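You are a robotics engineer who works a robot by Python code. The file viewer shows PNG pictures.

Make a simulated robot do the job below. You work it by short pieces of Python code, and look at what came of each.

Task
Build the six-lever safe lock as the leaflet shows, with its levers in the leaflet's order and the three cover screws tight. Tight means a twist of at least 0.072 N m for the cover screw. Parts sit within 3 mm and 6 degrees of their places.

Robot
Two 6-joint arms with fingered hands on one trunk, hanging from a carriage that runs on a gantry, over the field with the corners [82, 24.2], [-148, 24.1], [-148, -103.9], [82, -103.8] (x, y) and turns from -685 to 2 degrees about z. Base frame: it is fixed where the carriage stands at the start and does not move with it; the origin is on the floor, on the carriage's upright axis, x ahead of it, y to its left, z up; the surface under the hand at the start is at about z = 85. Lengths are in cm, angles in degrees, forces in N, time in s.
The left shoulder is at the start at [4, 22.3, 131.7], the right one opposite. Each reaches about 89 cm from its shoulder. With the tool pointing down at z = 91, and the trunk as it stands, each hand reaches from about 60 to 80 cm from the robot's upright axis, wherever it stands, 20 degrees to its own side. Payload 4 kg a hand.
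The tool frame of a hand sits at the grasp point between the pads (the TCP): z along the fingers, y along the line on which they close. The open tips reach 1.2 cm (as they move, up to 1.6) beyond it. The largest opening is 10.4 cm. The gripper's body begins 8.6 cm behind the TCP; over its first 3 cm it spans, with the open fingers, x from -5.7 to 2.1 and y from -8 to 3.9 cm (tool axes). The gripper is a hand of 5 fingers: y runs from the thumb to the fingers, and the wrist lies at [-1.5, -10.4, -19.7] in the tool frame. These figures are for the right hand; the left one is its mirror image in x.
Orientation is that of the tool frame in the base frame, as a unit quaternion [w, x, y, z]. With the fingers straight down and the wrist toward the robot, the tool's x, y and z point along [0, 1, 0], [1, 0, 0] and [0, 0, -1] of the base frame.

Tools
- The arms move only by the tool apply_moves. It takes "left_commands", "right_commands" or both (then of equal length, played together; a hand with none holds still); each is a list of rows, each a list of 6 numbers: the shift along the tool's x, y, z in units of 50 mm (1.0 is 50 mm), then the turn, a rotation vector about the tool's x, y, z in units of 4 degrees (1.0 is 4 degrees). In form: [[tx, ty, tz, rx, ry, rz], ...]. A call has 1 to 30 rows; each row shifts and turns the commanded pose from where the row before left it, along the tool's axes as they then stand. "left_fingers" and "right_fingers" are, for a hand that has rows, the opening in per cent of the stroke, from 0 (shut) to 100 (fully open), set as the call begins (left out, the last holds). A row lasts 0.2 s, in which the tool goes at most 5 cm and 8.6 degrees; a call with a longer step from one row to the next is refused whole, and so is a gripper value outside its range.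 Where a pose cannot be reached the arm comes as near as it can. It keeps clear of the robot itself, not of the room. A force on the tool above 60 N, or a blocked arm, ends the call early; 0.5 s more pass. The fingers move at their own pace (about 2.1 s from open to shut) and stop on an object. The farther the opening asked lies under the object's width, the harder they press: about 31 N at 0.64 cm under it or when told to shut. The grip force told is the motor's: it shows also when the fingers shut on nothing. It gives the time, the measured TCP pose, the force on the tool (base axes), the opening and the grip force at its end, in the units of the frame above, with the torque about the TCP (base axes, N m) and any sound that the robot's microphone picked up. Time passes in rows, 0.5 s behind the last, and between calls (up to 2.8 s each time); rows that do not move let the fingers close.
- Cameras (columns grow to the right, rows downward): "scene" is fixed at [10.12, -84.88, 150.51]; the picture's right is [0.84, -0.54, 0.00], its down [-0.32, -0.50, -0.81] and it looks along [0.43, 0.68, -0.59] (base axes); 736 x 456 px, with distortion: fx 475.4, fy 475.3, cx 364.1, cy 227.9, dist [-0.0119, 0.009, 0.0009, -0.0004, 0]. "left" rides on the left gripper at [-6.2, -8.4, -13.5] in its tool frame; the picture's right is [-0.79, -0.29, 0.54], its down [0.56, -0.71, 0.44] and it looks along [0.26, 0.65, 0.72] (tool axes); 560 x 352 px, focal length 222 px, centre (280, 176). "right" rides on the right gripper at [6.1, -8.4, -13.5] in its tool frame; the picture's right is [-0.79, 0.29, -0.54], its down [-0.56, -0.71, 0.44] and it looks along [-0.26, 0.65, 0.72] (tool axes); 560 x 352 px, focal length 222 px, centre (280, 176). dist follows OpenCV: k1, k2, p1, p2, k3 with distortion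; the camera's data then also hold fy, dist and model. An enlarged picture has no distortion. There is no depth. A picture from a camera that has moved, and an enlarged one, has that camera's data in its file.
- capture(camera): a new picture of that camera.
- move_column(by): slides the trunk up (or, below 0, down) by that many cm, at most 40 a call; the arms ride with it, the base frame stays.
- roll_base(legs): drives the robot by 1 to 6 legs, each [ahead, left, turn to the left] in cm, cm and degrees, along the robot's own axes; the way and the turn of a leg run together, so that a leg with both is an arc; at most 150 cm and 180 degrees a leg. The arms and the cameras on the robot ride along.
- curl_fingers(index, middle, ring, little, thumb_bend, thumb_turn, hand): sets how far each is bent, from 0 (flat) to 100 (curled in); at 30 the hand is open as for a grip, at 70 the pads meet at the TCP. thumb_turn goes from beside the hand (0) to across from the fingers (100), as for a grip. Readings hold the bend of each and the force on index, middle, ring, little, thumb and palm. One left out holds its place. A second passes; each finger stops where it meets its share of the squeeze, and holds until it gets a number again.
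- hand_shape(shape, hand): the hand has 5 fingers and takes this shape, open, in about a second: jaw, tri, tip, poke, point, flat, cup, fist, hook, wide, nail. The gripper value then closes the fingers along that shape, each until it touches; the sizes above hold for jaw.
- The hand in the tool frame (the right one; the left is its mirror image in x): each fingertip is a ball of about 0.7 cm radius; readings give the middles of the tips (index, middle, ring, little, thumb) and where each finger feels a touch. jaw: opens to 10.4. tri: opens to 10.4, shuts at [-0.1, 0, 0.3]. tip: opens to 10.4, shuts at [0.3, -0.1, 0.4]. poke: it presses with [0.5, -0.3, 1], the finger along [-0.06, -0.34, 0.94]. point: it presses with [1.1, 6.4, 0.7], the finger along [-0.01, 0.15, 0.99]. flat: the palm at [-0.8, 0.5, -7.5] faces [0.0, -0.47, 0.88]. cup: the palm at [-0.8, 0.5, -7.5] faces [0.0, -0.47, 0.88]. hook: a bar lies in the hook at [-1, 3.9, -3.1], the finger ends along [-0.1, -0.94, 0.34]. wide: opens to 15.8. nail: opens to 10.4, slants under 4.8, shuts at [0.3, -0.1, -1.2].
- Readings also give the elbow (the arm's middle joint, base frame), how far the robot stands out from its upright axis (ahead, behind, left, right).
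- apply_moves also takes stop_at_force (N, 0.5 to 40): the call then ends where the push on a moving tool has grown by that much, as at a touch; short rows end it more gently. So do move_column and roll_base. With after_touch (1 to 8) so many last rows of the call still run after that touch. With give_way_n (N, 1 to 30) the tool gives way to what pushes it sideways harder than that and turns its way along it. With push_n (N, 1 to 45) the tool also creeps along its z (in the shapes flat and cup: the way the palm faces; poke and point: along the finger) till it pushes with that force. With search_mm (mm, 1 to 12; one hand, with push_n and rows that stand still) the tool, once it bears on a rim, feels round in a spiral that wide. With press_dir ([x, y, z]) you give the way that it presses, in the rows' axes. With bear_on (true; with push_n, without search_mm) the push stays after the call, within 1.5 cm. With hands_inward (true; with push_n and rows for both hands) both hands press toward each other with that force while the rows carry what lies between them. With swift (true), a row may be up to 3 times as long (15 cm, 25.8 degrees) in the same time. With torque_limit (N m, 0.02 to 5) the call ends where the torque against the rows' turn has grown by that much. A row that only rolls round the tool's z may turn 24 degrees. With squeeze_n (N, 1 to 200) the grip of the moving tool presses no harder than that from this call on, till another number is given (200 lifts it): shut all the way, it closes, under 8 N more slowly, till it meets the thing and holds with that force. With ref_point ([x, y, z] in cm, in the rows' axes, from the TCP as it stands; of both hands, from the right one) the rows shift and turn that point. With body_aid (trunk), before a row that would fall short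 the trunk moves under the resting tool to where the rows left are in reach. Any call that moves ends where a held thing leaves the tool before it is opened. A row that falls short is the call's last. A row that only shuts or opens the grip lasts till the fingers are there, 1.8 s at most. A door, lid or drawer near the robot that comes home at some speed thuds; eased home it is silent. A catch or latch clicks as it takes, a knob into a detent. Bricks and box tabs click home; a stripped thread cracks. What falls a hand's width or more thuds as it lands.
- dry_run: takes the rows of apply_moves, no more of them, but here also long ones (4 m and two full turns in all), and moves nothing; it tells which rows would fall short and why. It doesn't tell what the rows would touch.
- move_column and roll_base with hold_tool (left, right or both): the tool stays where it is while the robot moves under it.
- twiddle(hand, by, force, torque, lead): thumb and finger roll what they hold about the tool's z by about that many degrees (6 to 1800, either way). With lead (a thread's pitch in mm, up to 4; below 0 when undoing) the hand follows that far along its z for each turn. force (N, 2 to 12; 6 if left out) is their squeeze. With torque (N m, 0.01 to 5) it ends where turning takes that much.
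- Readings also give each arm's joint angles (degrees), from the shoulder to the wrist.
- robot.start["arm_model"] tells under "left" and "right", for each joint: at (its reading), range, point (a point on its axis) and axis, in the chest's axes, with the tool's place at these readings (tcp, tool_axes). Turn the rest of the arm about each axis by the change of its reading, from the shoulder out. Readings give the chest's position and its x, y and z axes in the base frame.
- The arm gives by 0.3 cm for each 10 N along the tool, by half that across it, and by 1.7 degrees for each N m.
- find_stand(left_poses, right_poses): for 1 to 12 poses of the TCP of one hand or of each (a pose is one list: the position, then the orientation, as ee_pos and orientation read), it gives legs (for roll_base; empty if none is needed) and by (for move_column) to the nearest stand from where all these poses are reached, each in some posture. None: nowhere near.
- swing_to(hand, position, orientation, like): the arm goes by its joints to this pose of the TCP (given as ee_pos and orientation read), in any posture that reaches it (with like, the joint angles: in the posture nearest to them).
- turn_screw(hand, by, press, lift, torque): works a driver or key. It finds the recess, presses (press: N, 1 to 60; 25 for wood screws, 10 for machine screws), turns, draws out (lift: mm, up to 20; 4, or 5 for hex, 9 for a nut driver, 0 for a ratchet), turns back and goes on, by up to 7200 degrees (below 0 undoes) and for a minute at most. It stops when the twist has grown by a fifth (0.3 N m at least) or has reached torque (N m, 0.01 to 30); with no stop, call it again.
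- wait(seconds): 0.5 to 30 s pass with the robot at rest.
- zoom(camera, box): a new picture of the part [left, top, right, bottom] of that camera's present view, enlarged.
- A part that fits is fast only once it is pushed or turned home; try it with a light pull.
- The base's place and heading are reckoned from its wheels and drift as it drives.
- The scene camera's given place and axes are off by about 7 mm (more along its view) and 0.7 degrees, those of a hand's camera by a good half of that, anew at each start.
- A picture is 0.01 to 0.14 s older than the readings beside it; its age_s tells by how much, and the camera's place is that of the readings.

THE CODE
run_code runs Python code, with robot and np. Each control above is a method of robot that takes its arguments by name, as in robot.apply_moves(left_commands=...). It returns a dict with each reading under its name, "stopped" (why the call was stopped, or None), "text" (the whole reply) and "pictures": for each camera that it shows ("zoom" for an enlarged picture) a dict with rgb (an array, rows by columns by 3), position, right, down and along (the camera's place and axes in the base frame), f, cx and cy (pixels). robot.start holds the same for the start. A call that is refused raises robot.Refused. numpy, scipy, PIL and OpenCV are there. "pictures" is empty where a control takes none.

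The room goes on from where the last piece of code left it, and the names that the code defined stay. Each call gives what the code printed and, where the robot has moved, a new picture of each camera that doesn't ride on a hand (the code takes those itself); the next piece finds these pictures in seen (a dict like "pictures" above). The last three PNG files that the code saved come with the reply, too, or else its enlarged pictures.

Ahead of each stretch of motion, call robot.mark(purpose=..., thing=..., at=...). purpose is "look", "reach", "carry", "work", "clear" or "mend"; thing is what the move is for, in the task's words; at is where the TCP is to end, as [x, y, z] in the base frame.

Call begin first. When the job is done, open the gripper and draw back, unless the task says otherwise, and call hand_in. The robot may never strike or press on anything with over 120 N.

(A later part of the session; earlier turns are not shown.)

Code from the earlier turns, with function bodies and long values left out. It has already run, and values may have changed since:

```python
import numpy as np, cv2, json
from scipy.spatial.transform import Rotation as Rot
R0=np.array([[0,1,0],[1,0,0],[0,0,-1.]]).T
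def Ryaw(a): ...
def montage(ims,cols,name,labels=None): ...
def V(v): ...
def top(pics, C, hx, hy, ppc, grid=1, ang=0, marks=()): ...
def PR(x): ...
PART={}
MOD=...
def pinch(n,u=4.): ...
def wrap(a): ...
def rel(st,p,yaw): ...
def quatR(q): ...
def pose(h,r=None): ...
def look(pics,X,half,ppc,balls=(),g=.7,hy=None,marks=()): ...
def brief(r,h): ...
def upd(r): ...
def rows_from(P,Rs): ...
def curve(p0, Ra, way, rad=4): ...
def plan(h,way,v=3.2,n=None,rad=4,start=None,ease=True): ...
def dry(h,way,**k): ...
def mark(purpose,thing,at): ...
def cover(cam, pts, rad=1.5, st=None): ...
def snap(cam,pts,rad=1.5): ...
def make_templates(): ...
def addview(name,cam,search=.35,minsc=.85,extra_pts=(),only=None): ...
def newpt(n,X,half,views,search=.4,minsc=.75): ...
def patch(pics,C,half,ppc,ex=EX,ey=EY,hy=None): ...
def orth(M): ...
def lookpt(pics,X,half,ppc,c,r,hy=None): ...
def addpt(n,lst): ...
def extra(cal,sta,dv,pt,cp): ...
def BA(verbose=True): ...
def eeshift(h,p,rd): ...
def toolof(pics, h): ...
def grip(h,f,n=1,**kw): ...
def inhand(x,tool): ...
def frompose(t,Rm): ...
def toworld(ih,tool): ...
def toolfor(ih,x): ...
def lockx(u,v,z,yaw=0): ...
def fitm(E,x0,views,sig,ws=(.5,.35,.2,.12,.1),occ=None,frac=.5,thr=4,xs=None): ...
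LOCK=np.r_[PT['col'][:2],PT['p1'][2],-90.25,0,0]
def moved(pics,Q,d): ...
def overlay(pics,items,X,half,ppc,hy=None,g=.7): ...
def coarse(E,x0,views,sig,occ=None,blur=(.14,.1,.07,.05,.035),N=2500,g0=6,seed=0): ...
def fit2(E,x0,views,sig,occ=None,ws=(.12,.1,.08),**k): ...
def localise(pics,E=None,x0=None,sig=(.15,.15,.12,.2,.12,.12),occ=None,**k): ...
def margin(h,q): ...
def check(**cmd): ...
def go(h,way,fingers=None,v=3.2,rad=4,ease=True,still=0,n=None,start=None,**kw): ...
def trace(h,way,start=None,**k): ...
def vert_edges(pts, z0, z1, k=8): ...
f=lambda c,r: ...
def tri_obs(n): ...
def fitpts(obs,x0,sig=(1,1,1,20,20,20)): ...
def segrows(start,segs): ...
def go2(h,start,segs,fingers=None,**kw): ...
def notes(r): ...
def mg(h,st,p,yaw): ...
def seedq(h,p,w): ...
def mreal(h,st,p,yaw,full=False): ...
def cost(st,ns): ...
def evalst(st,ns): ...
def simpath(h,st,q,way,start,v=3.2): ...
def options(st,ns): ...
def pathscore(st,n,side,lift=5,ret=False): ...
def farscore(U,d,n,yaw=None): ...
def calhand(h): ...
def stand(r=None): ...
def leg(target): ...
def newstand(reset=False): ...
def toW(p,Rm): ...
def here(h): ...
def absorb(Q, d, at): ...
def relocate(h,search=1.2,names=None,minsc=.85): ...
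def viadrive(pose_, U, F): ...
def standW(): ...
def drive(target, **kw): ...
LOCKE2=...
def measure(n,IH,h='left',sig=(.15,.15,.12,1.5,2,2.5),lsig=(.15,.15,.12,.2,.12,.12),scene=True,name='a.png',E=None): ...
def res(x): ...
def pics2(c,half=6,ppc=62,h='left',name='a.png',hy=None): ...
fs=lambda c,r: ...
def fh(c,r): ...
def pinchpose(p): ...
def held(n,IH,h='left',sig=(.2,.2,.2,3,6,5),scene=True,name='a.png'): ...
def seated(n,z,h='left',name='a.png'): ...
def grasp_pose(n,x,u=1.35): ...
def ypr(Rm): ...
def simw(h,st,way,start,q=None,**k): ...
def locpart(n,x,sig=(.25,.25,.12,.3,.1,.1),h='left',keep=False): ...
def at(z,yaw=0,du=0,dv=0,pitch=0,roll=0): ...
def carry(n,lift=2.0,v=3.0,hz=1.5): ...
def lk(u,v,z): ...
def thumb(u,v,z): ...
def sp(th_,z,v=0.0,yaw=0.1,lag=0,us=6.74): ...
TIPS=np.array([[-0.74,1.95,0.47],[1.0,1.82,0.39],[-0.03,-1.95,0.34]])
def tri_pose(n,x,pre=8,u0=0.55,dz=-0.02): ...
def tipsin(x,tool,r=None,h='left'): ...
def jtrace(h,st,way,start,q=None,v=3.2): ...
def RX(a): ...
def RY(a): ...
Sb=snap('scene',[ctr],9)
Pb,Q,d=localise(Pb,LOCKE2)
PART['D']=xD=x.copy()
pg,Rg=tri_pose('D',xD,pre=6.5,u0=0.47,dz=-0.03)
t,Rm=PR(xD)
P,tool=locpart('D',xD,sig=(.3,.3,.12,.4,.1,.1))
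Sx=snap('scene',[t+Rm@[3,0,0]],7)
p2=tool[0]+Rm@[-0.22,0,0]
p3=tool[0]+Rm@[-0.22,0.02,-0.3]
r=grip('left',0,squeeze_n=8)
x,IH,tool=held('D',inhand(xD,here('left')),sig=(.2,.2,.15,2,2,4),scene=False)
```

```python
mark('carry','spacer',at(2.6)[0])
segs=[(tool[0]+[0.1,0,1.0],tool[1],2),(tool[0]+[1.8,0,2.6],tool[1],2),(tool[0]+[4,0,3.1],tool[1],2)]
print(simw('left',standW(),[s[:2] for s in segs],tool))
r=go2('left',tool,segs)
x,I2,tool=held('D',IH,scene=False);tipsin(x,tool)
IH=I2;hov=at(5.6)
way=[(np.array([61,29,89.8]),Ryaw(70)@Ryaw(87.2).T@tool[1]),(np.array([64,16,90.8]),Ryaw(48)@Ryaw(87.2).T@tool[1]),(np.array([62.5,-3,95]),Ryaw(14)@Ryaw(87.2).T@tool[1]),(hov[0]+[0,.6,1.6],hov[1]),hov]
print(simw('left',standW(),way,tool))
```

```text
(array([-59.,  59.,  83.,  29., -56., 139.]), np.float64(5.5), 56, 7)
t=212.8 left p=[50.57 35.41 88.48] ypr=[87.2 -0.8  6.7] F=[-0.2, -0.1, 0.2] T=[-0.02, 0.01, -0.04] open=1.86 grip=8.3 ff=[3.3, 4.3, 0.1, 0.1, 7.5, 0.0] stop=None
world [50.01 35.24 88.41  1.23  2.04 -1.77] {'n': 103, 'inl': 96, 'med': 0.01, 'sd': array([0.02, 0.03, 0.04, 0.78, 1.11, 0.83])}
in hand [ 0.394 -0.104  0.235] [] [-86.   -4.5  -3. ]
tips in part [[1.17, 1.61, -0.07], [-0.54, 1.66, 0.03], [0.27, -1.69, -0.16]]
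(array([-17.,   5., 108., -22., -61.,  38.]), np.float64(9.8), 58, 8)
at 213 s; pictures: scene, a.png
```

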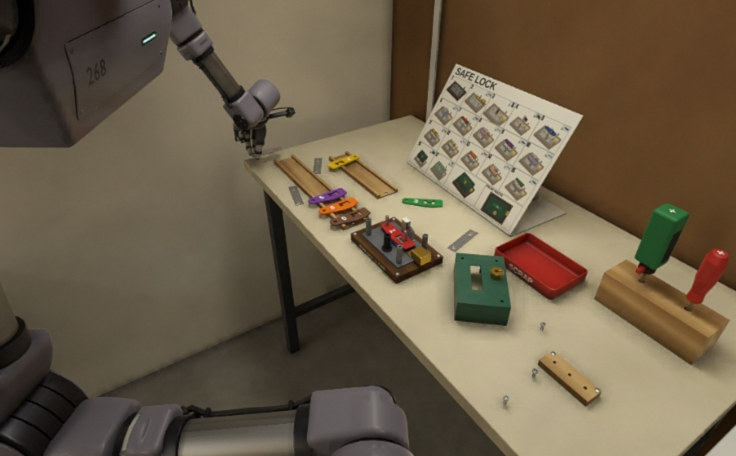

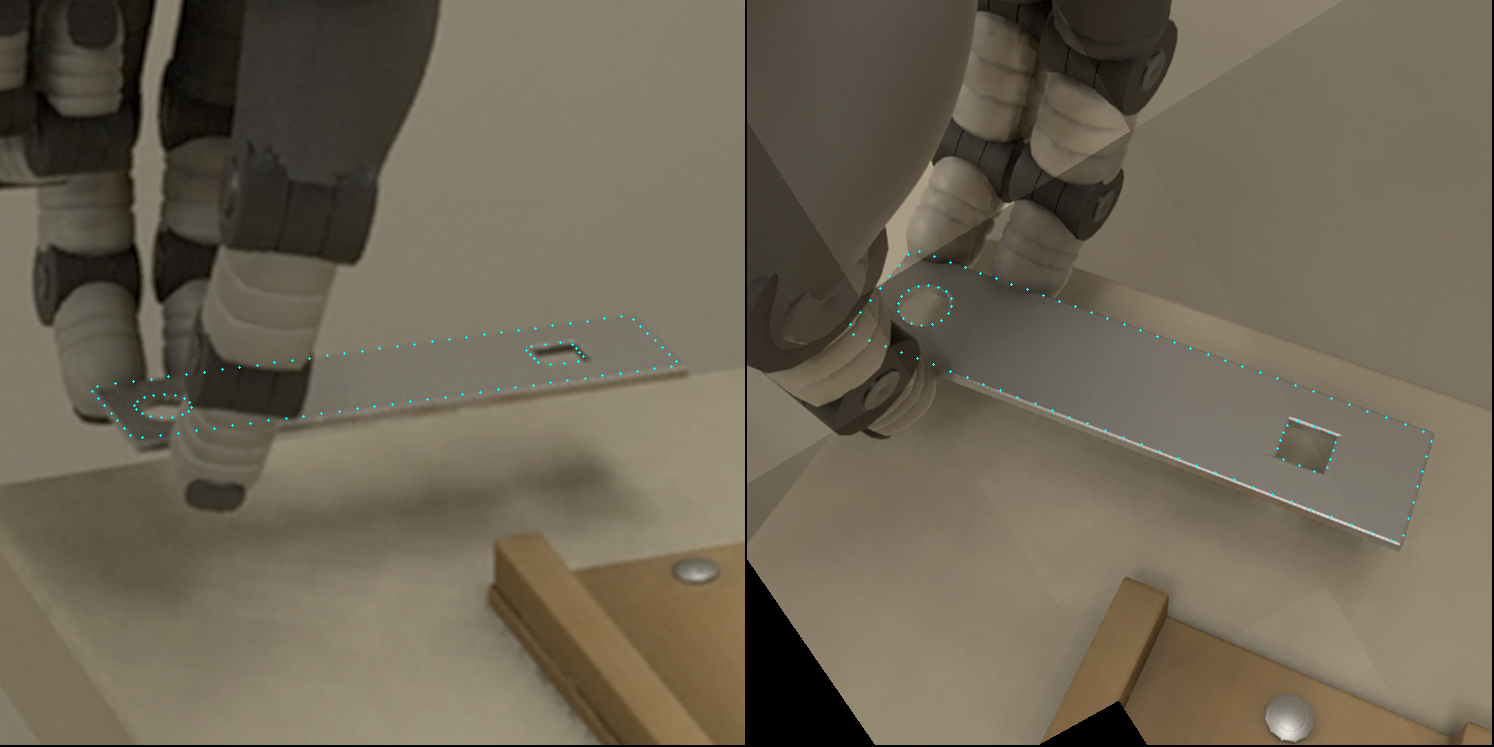

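```python
r=go('left',way,start=tool,v=2.8)
x,tool,P,Sx=measure('D',IH,sig=(.25,.25,.2,2,4,3))
I2=inhand(x,tool);print(I2[0],Rot.from_matrix(R0@I2[1]).as_euler('ZYX',degrees=True).round(1));tipsin(x,tool)
```

```text
t=217.4 left p=[61.98 -6.49 94.92] ypr=[ 8.  -1.2  6.2] F=[-0.2, 0.2, -0.2] T=[0.02, 0.0, 0.03] open=0.43 grip=0.1 ff=[0.0, 0.1, 0.0, 0.0, 0.1, 0.1] stop=stopped in row 21 (left hand): the held thing left the tool; the commanded pose is now the measured one
stopped in row 21 (left hand): the held thing left the tool; the commanded pose is now the measured one
localise [ 0.062 -0.209 -0.138  0.053 -0.036  0.028] {'n': 131, 'inl': 109, 'med': 0.006, 'sd': array([0.01, 0.01, 0.04, 0.09, 0.1 , 0.11])}
hole [-9.23  0.12  7.43] stump hole [-2.6   1.47  7.36] ypr [11.5  0.6 -1.3] {'n': 73, 'inl': 50, 'med': 0.03, 'sd': array([0.04, 0.06, 0.04, 0.38, 0.26, 0.72])}
[ 0.664 -0.29   0.074] [-86.9  -5.3  -3. ]
tips in part [[1.3, 1.35, -0.43], [-0.31, 0.92, -0.32], [0.56, -0.74, -0.37]]
at 217 s; pictures: scene, a.png
```

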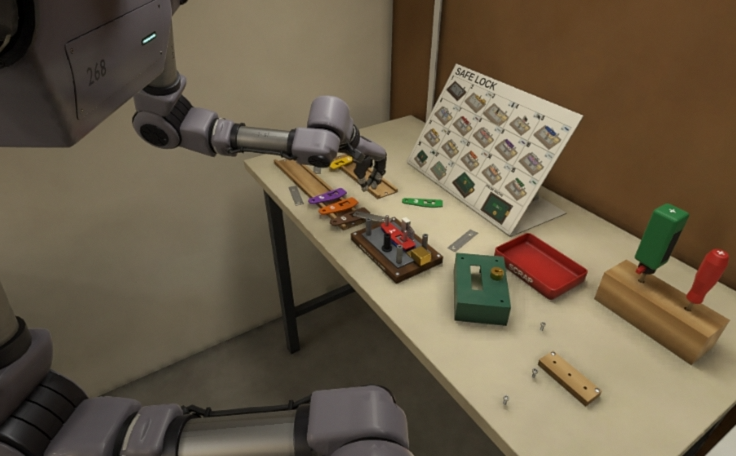

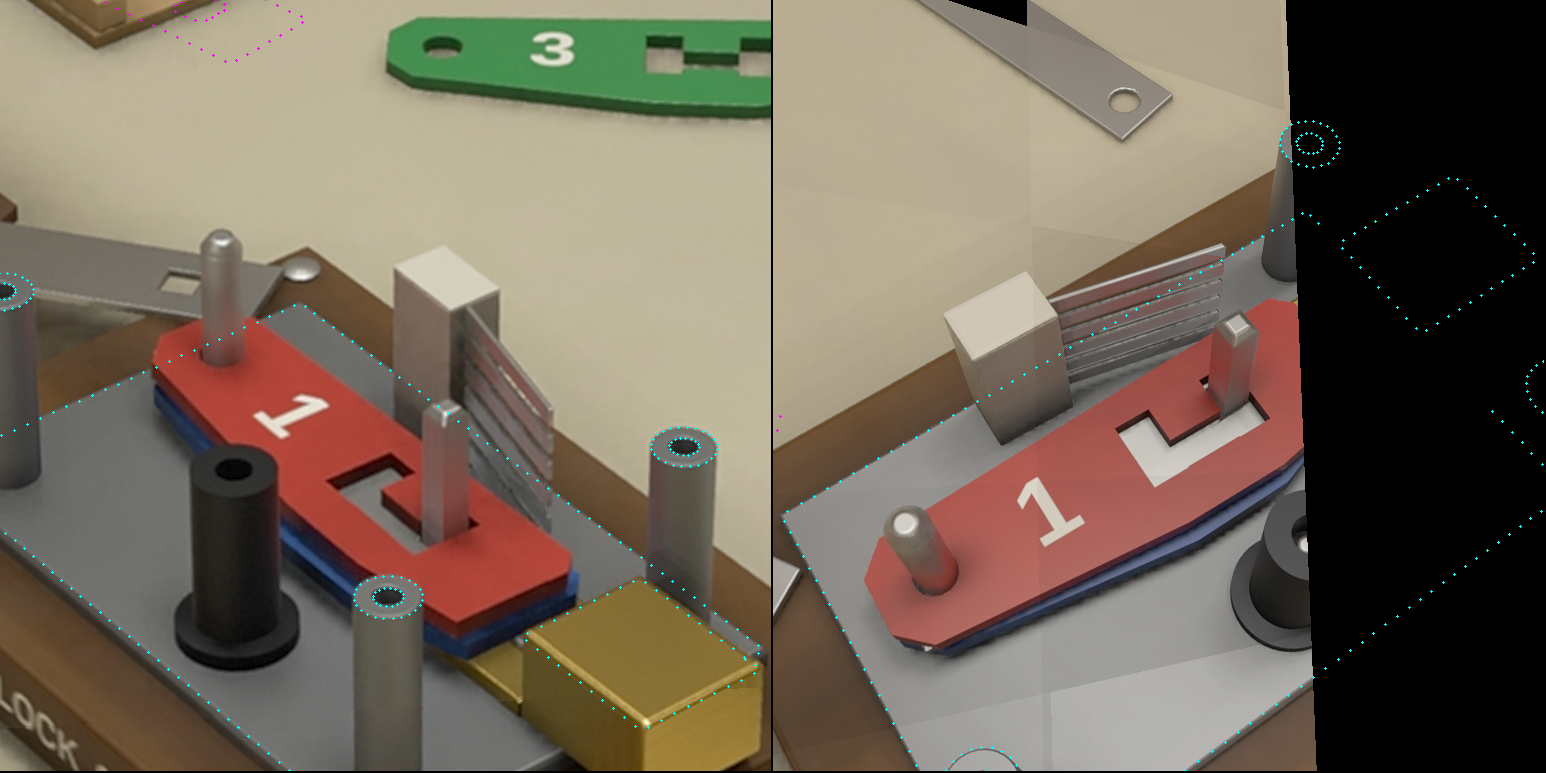

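```python
c=np.array([59.5,-7,86.7])
Sx=snap('scene',[c],10);P=snap('left',[c+[a,b,0] for a in(-5,0,5) for b in(-5,0,5,9)],3)
montage([look(Sx,c,8,48),top(P,c,8,8,48)],2,'a.png')
```

```text
at 217 s; pictures: a.png
```

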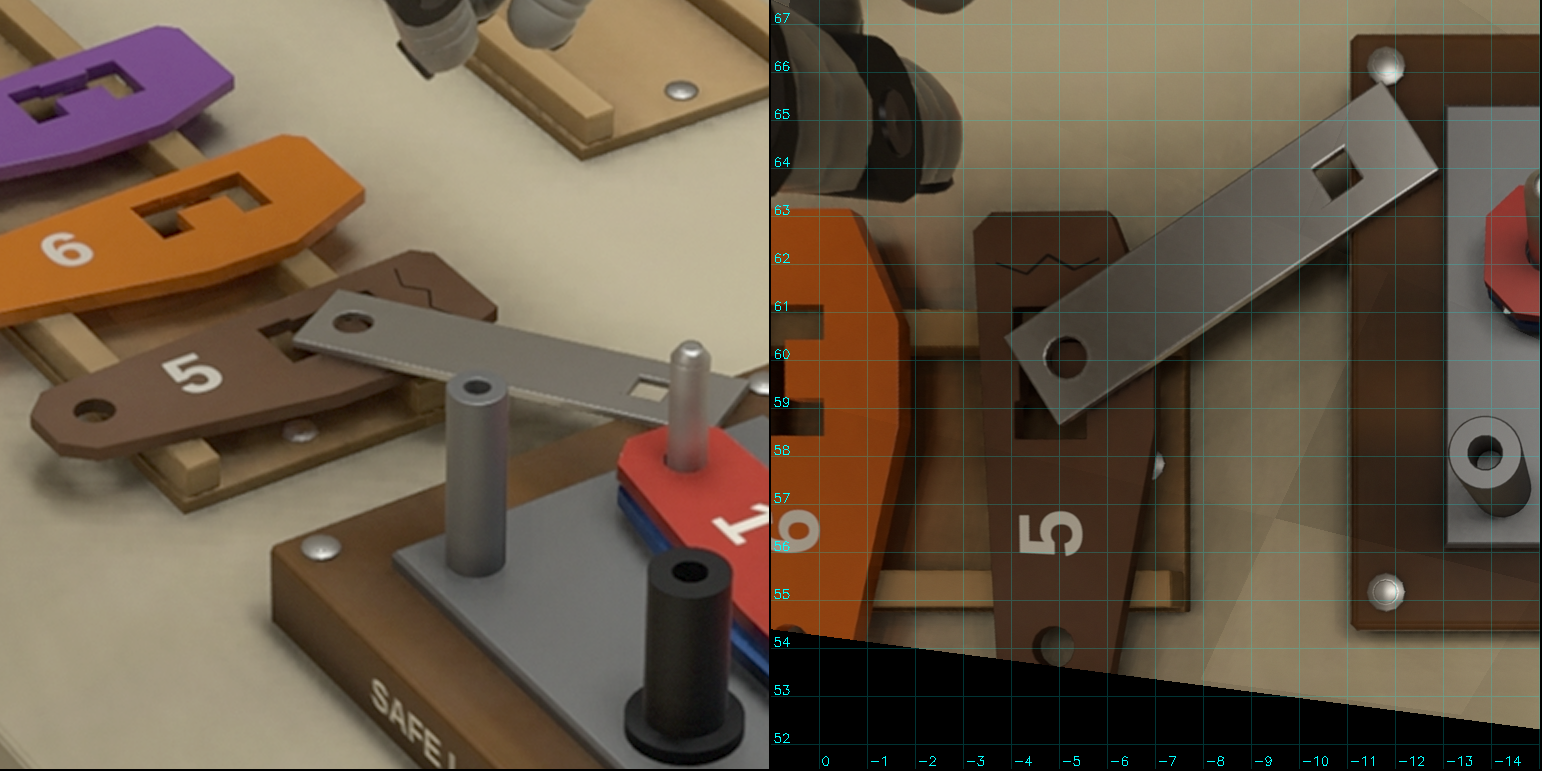

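```python
P0_=snap('left',[lk(u,v,z) for u in(0,4,8) for v in(-4,2) for z in(0,4)]+[c+[a,b,0] for a in(-4,0,4) for b in(-4,0,4)],2.5)
P,Q,d=localise(P0_,LOCKE2);tool=toolof(P,'left')
x,info=fit2(MOD['D'],np.array([60.05,-5.1,86.8,-56,-3,0]),[P,Sx],(.3,.3,.2,3,3,4));print(x.round(2),info)
PART['D']=xD=x.copy();t,Rm=PR(xD)
pg,Rg=tri_pose('D',xD,pre=0,u0=4.25,dz=-0.0)
tp=[pg+Rg@a for a in TIPS*[1,.88,1]];to=[pg+Rg@a for a in TIPS*[1,1.2,1]]
print(ypr(Rg),np.round(tp,2),np.round(to,2))
montage([overlay(Sx,[(MOD['D'],x)],c,7,55),top(P,np.r_[c[:2],86.6],7,7,55,marks=[a[:2] for a in tp+to])],2,'a.png')
```

```text
localise [ 0.062 -0.209 -0.137  0.054 -0.037  0.028] {'n': 131, 'inl': 109, 'med': 0.006, 'sd': array([0.01, 0.01, 0.04, 0.09, 0.1 , 0.11])}
[ 59.99  -4.99  86.93 -57.22  -2.39  -0.64] {'n': 205, 'inl': 175, 'med': 0.019, 'sd': array([0.02, 0.02, 0.02, 0.22, 0.21, 0.39])}
[32.798 -0.358 -2.388] [[64.23 -8.35 86.96]
 [63.19 -6.95 86.97]
 [60.96 -9.61 87.04]] [[64.75 -8.01 86.97]
 [63.68 -6.63 86.97]
 [60.43 -9.95 87.04]]
at 217 s; pictures: a.png
```

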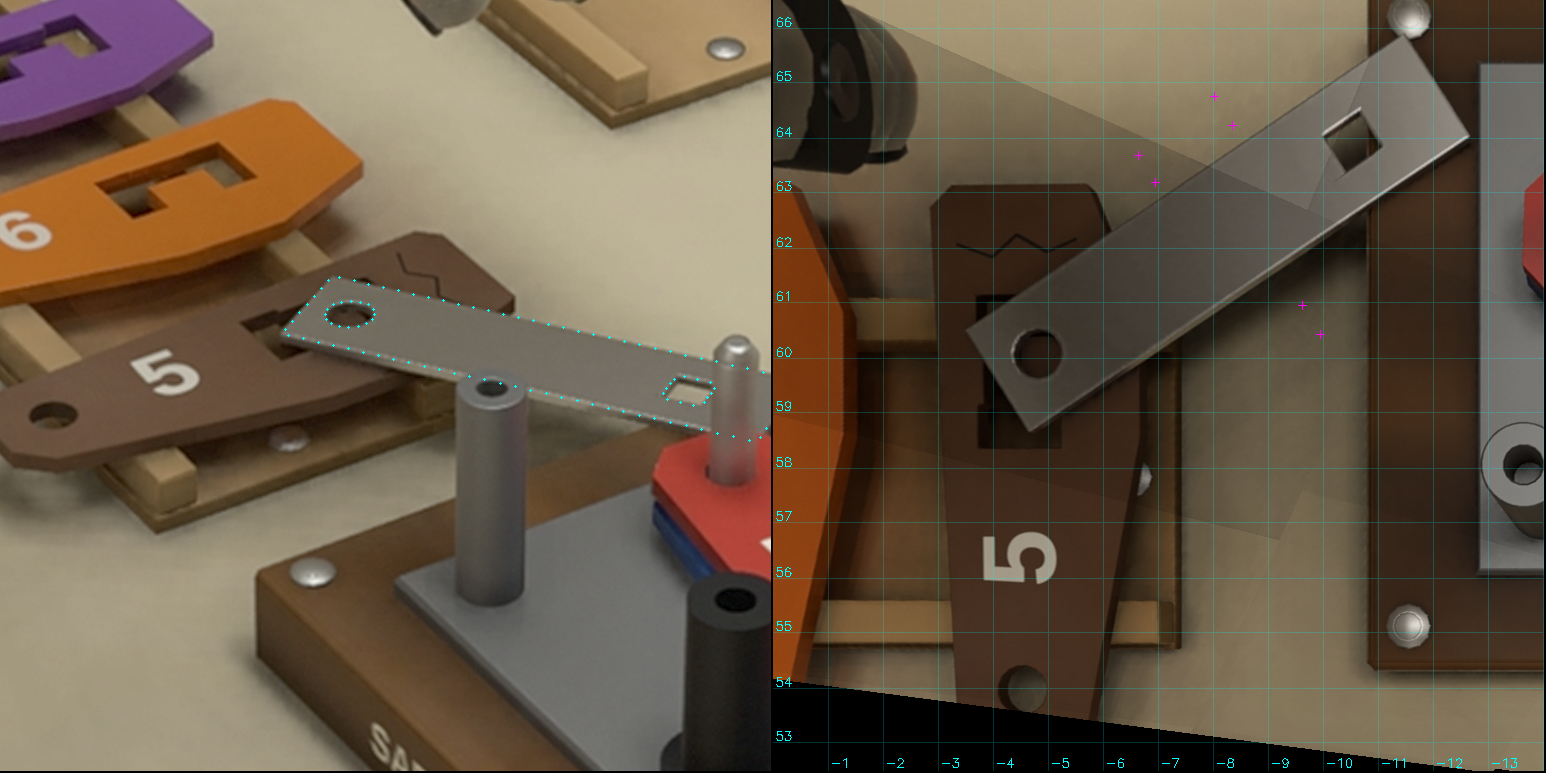

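```python
pg,Rg=tri_pose('D',xD,pre=0,u0=4.05,dz=-0.04)
pre=pg+[0,0,1.5]
way=[(pre+[0,0.3,2.5],Rg),(pre,Rg)];print(simw('left',standW(),way,tool))
mark('mend','spacer',pg)
r=go('left',way,start=tool,fingers=30,v=2.6)
P,tool=locpart('D',xD,sig=(.25,.25,.12,.3,.1,.1));Sx=snap('scene',[t+Rm@[3,0,0]],7)
montage([overlay(v,[(MOD['D'],xD)],t+Rm@[3.5,0,0],6,62) for v in (Sx,P)],2,'a.png');tipsin(xD,tool)
```

```text
(array([-17.,  11.,  98., -26., -68.,  80.]), np.float64(20.8), 68, 7)
t=219.3 left p=[62.22 -8.53 88.83] ypr=[32.9 -0.5 -2.2] F=[0.6, 0.0, 1.2] T=[0.0, -0.01, 0.02] open=3.01 grip=0.1 ff=[0.0, 0.0, 0.0, 0.1, 0.1, 0.0] stop=None

localise [-0.094 -0.093 -0.029 -0.089  0.005 -0.   ] {'n': 65, 'inl': 60, 'med': 0.008, 'sd': array([0.04, 0.04, 0.08, 0.21, 0.1 , 0.1 ])}
tips in part [[5.12, 2.32, 1.46], [3.37, 2.34, 1.36], [4.33, -2.29, 1.38]]
at 219 s; pictures: scene, a.png
```

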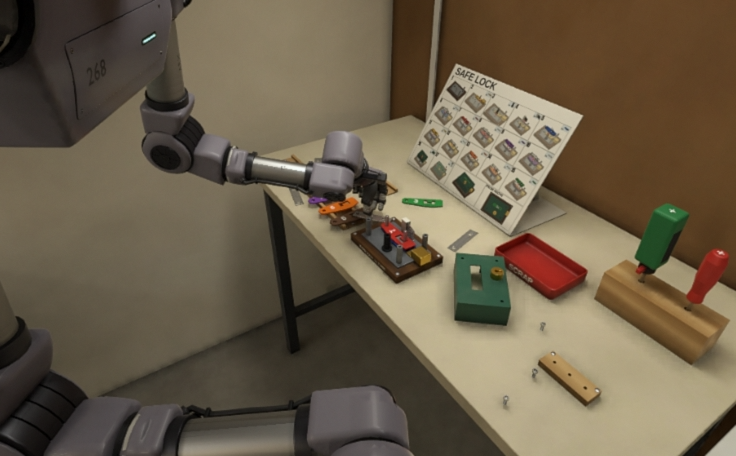

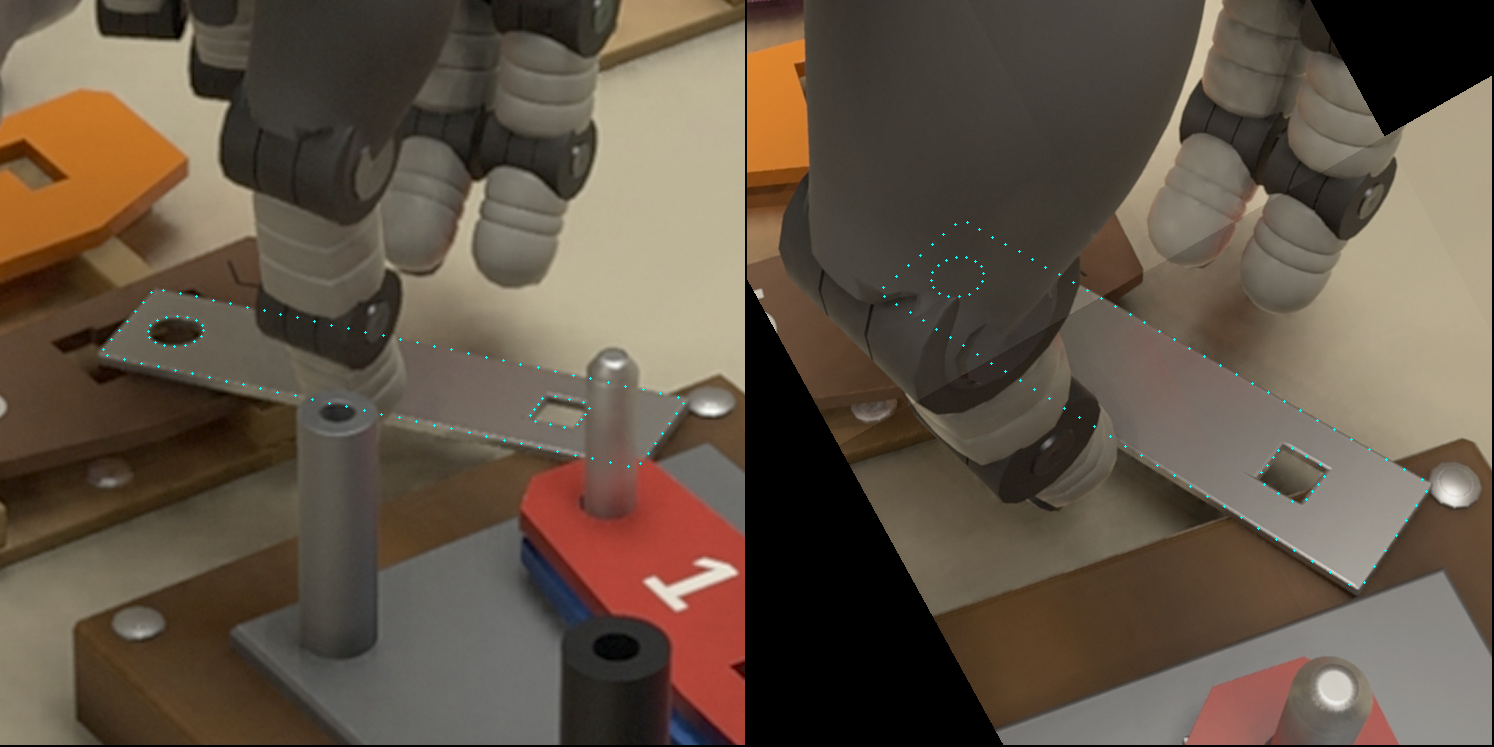

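```python
r=go2('left',tool,[(pg-[0,0,.03],Rg,3)],stop_at_force=2.5)
if not r['stopped']:
    r=grip('left',0,squeeze_n=6)
    x,IH,tool=held('D',inhand(xD,here('left')),sig=(.2,.2,.15,2,2,4));tipsin(x,tool)
```

```text
t=220.4 left p=[62.21 -8.46 87.23] ypr=[32.7 -0.5 -2.2] F=[0.4, -0.5, -0.4] T=[-0.01, 0.0, 0.0] open=3.01 grip=0.1 ff=[0.0, 0.1, 0.0, 0.0, 0.0, 0.1] stop=None
t=221.7 left p=[62.17 -8.43 87.22] ypr=[32.7 -0.5 -2.2] F=[-0.1, -0.4, 0.1] T=[0.03, 0.0, -0.03] open=1.91 grip=5.7 ff=[2.6, 2.7, 0.1, 0.0, 5.4, 0.1] stop=None
tips [[-0.67, 1.68, 0.35], [0.98, 1.54, 0.35], [2.56, -0.58, -5.89], [4.28, -0.99, -6.51], [0.03, -1.71, 0.27]]
world [ 59.84  -5.18  87.05 -55.17  -2.09  -1.41] {'n': 149, 'inl': 97, 'med': 0.031, 'sd': array([0.04, 0.04, 0.03, 0.38, 0.28, 0.42])}
in hand [ 4.13  -0.299 -0.111] [] [-87.9   0.3  -1.8]
tips in part [[4.87, 1.82, -0.38], [3.22, 1.74, -0.39], [4.05, -1.54, -0.41]]
at 222 s; pictures: scene, a.png
```

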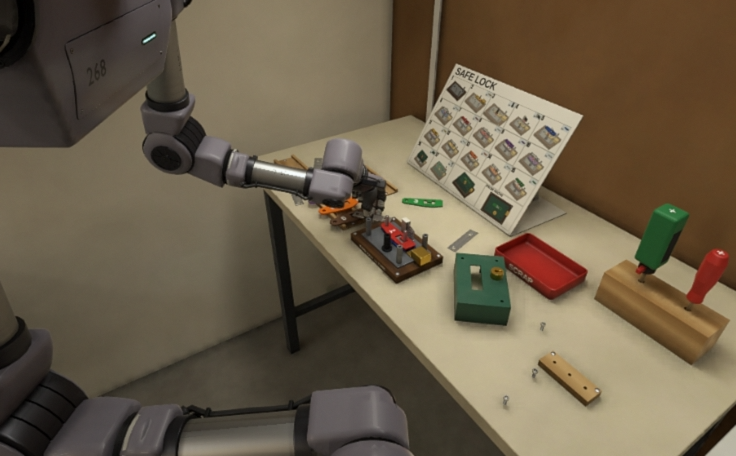

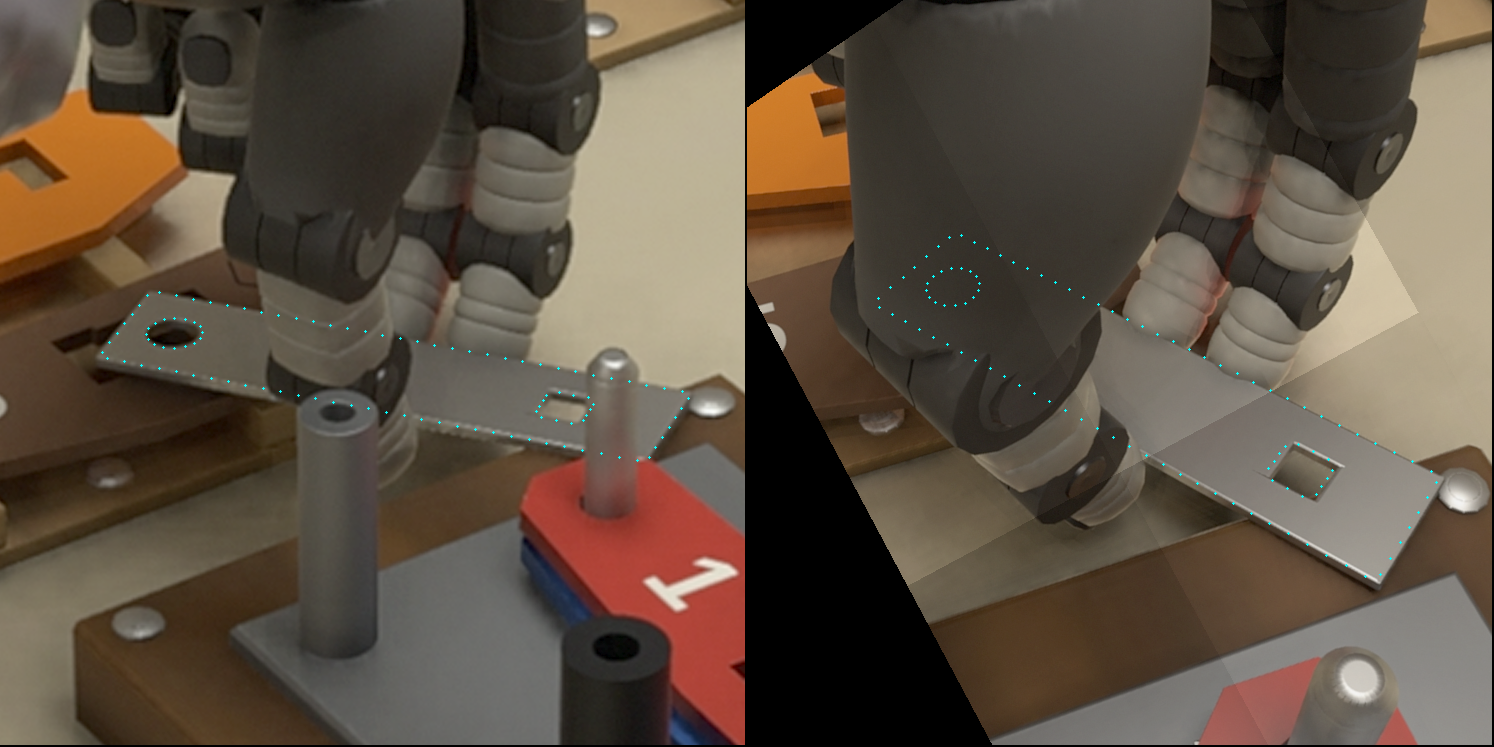

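```python
IH=(np.array([4.15,-0.12,0.18]),IH[1])
mark('mend','spacer',at(4.6)[0])
r=carry('D',v=2.6,hz=1.1)
x,tool,P,Sx=measure('D',IH,sig=(.25,.25,.25,2,4,4))
I2=inhand(x,tool);print(I2[0],Rot.from_matrix(R0@I2[1]).as_euler('ZYX',degrees=True).round(1));tipsin(x,tool)
```

```text
path (array([-14.,   1., 107., -22., -61.,  38.]), np.float64(10.7), 61, 8)
t=224.4 left p=[ 61.38 -19.24  93.21] ypr=[-2.1 -1.3 -0.3] F=[0.6, 0.2, 0.5] T=[0.01, -0.01, 0.0] open=1.61 grip=5.7 ff=[2.7, 2.6, 0.0, 0.0, 5.2, 0.1] stop=None

localise [ 0.031 -0.067 -0.164  0.047 -0.007  0.038] {'n': 244, 'inl': 226, 'med': 0.009, 'sd': array([0.01, 0.01, 0.02, 0.07, 0.09, 0.09])}
hole [-0.03 -0.07  5.61] stump hole [ 6.74 -0.23  5.55] ypr [-1.3  0.5  2.2] {'n': 142, 'inl': 129, 'med': 0.01, 'sd': array([0.03, 0.02, 0.03, 0.25, 0.23, 0.55])}
[ 4.136 -0.078  0.18 ] [-89.5   0.9   1. ]
tips in part [[4.82, 1.71, -0.12], [3.17, 1.59, -0.15], [4.09, -1.67, 0.0]]
at 224 s; pictures: scene, a.png
```

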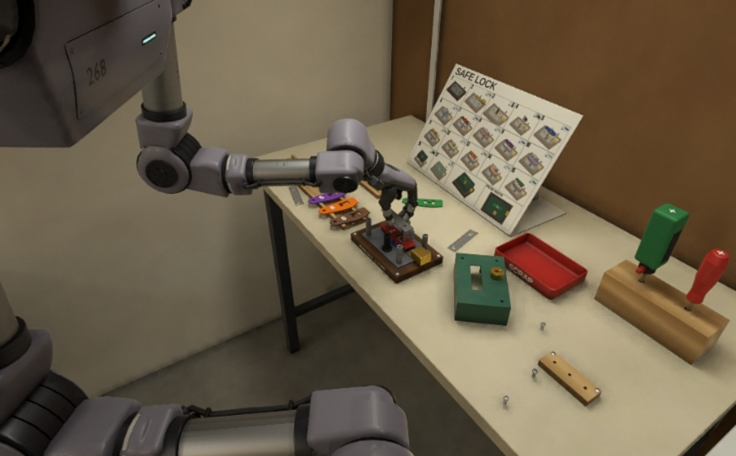

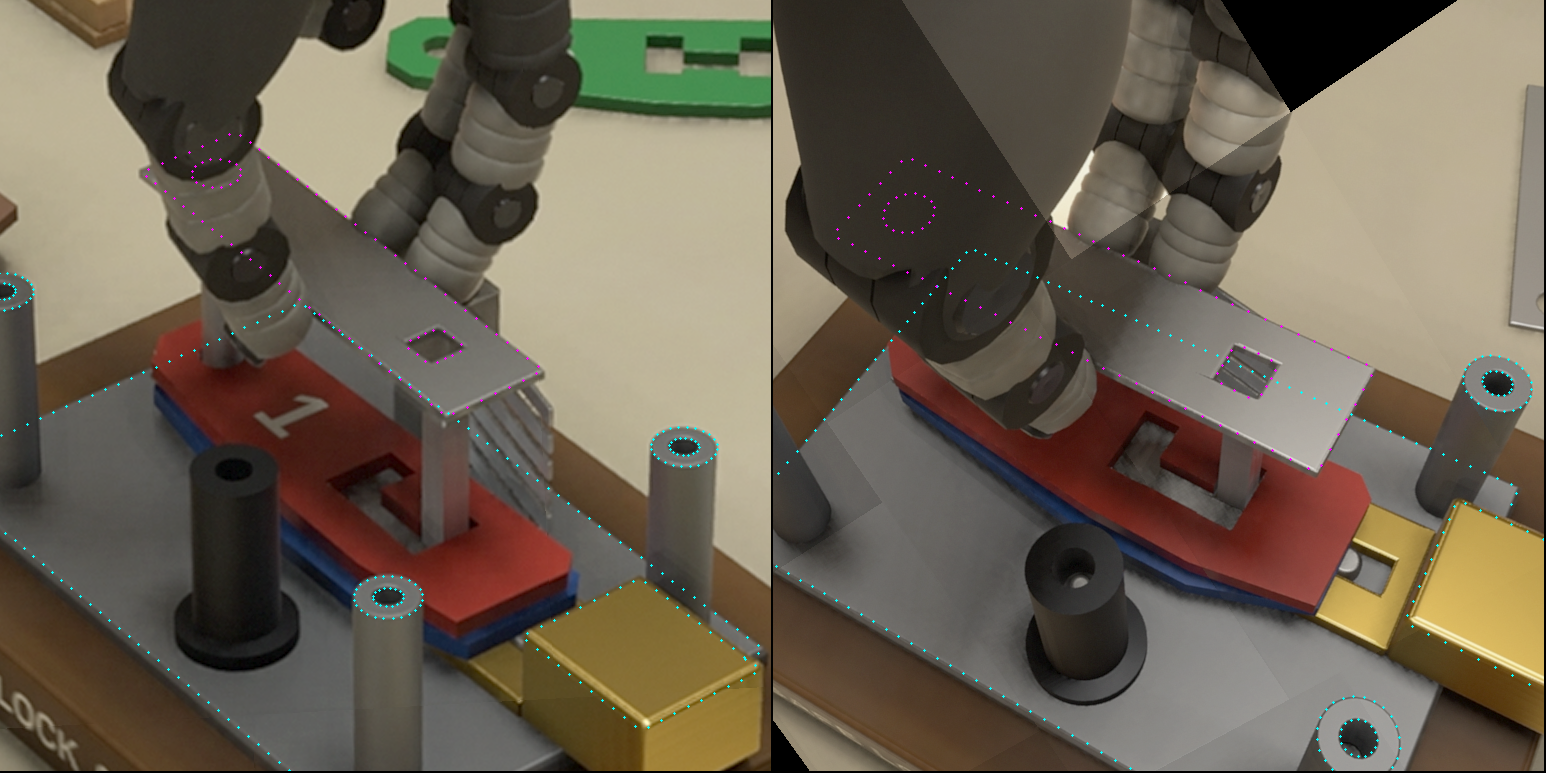

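```python
IH=I2
ims=[top(v,lk(6.75,0,4.06),.7,.7,270,grid=.2,ang=LOCK[3]+90) for v in (Sb,Pb)]+[top(v,lk(0,0,4.15),.7,.7,270,grid=.2,ang=LOCK[3]+90) for v in (Sb,Pb)]
montage(ims,4,'a.png')
```

```text
at 224 s; pictures: a.png
```

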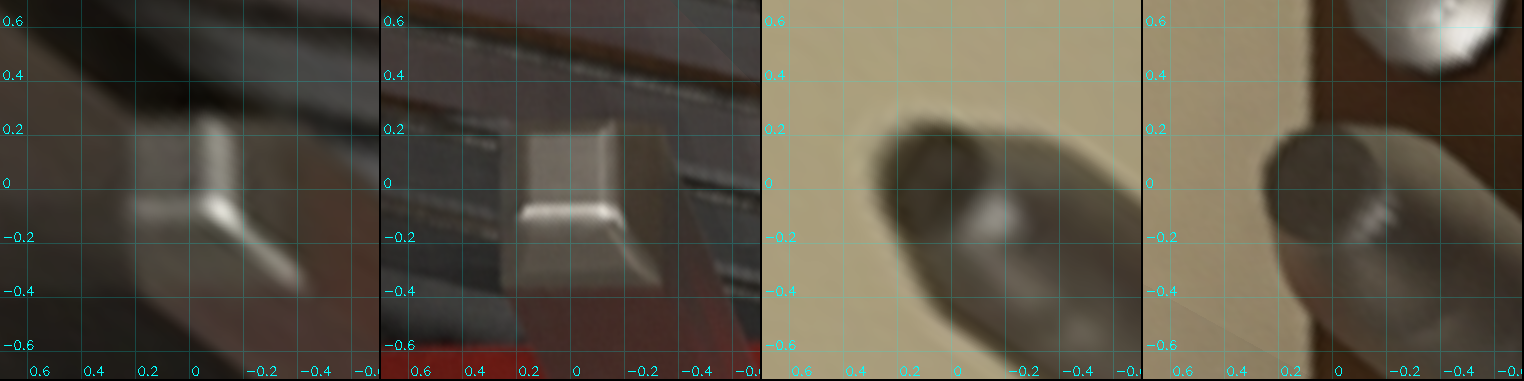

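```python
kw=dict(du=0.02,yaw=0.35,pitch=4,roll=4.5)
r=go2('left',tool,[at(5.1,**kw)+(2,),at(4.6,**kw)+(2,)],stop_at_force=2.0)
x,tool,P,Sx=measure('D',IH,sig=(.2,.2,.2,2,4,4))
I2=inhand(x,tool);print(I2[0],Rot.from_matrix(R0@I2[1]).as_euler('ZYX',degrees=True).round(1));tipsin(x,tool)
```

```text
t=225.9 left p=[ 61.55 -19.23  92.16] ypr=[-1.  -3.8  3.2] F=[-0.3, 1.0, 1.1] T=[-0.01, -0.02, 0.0] open=1.71 grip=6.4 ff=[3.0, 4.3, 0.0, 0.0, 5.8, 0.0] stop=stopped in row 4 (left hand): the force on the tool changed by as much as was asked; the commanded pose now lies on the row's line, as far along as the tool got
stopped in row 4 (left hand): the force on the tool changed by as much as was asked; the commanded pose now lies on the row's line, as far along as the tool got
localise [ 0.036  0.149 -0.1    0.052  0.017  0.008] {'n': 243, 'inl': 224, 'med': 0.01, 'sd': array([0.01, 0.01, 0.01, 0.07, 0.08, 0.09])}
hole [ 0.06 -0.01  4.63] stump hole [6.83 0.07 4.46] ypr [0.7 1.4 2.1] {'n': 135, 'inl': 118, 'med': 0.008, 'sd': array([0.03, 0.02, 0.04, 0.27, 0.28, 0.52])}
[ 4.137 -0.133  0.306] [-88.7  -1.5  -1.7]
tips in part [[4.84, 1.71, -0.12], [3.19, 1.6, -0.08], [4.07, -1.67, -0.12]]
at 226 s; pictures: scene, a.png
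```

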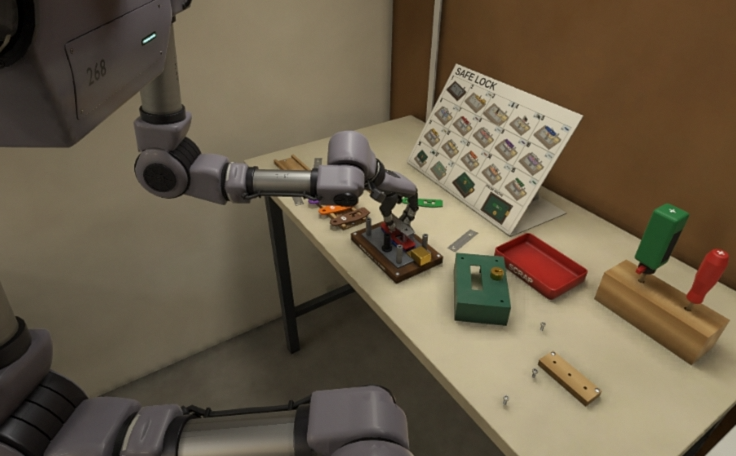

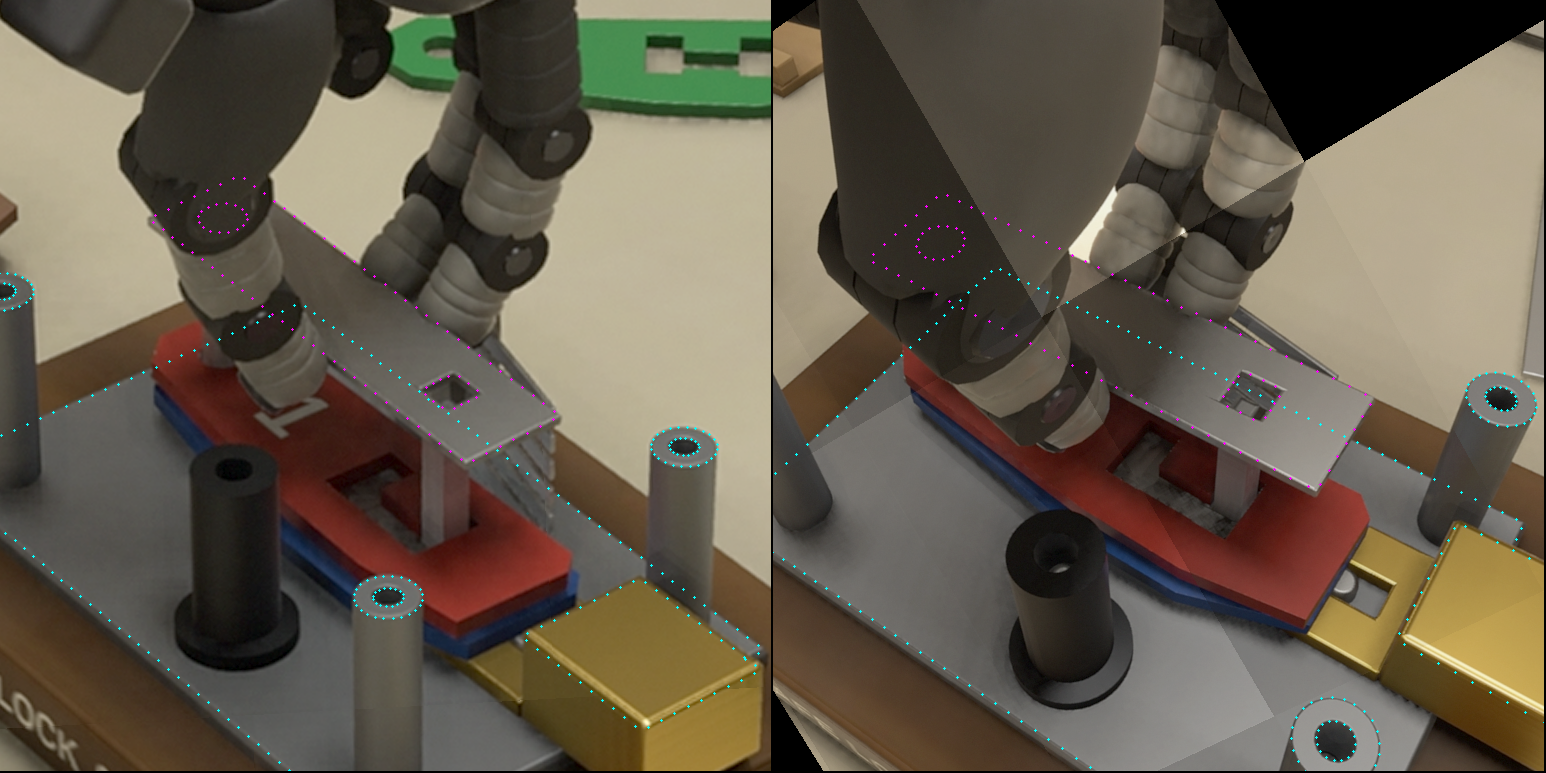

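```python
IH=I2
kw=dict(du=0.0,yaw=0.35,pitch=2.2,roll=2.5)
r=go2('left',tool,[at(4.78,**kw)+(1,)])
x,tool,P,Sx=measure('D',IH,sig=(.2,.2,.2,2,4,4))
I2=inhand(x,tool);print(I2[0],Rot.from_matrix(R0@I2[1]).as_euler('ZYX',degrees=True).round(1));tipsin(x,tool)
```

```text
t=226.5 left p=[ 61.55 -19.21  92.17] ypr=[-1.  -4.3  4. ] F=[-0.1, -0.6, 0.4] T=[-0.03, 0.01, 0.01] open=1.71 grip=5.6 ff=[3.1, 3.2, 0.1, 0.0, 5.8, 0.1] stop=None
localise [-0.038  0.054 -0.075  0.024  0.002  0.039] {'n': 247, 'inl': 214, 'med': 0.009, 'sd': array([0.01, 0.01, 0.01, 0.07, 0.08, 0.09])}
hole [ 0.03 -0.01  4.67] stump hole [6.79 0.08 4.45] ypr [0.7 1.8 2.8] {'n': 134, 'inl': 115, 'med': 0.008, 'sd': array([0.04, 0.02, 0.04, 0.29, 0.32, 0.56])}
[ 4.14  -0.127  0.343] [-88.7  -1.9  -1.6]
tips in part [[4.85, 1.7, -0.11], [3.09, 1.64, -0.21], [4.07, -1.67, -0.11]]
at 227 s; pictures: scene, a.png
```

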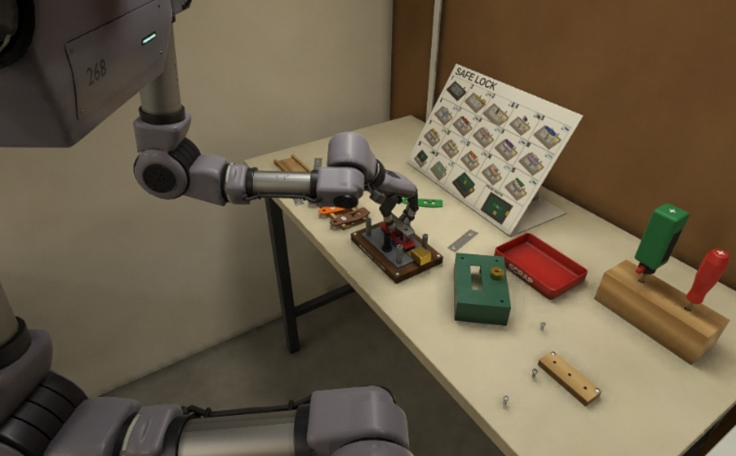

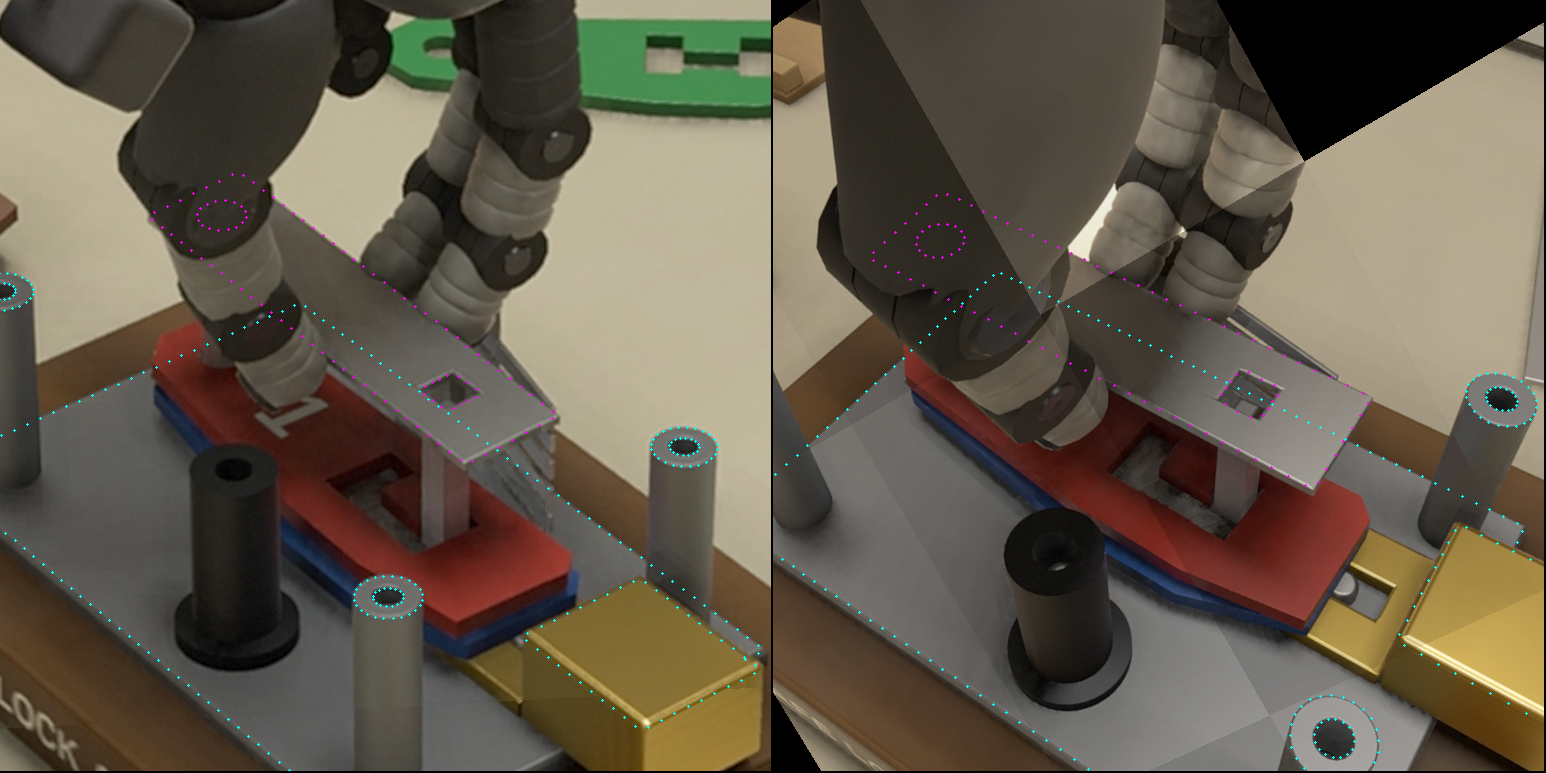

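```python
mark('clear','spacer',tool[0]+[0,0,.45])
r=go2('left',tool,[(tool[0]+[0,0,.15],tool[1],1),(tool[0]+[0,0,.45],tool[1],1)],fingers=27)
xs,tool=seated('D',1.69)
```

```text
t=227.4 left p=[ 61.53 -19.2   92.56] ypr=[-1.1 -4.3  3.9] F=[-0.4, 0.6, 0.0] T=[-0.01, 0.01, 0.04] open=2.07 grip=0.1 ff=[0.0, 0.0, 0.1, 0.0, 0.0, 0.0] stop=None
localise [ 0.109 -0.099 -0.128  0.039  0.028 -0.002] {'n': 264, 'inl': 237, 'med': 0.011, 'sd': array([0.01, 0.01, 0.01, 0.07, 0.08, 0.08])}
want z 1.69 hole [-0.11  0.08  1.7 ] stump hole [6.66 0.13 1.79] ypr [ 0.4 -0.8 -0. ] {'n': 100, 'inl': 75, 'med': 0.032, 'sd': array([0.03, 0.03, 0.03, 0.26, 0.21, 0.78])}
at 227 s; pictures: scene, a.png
```

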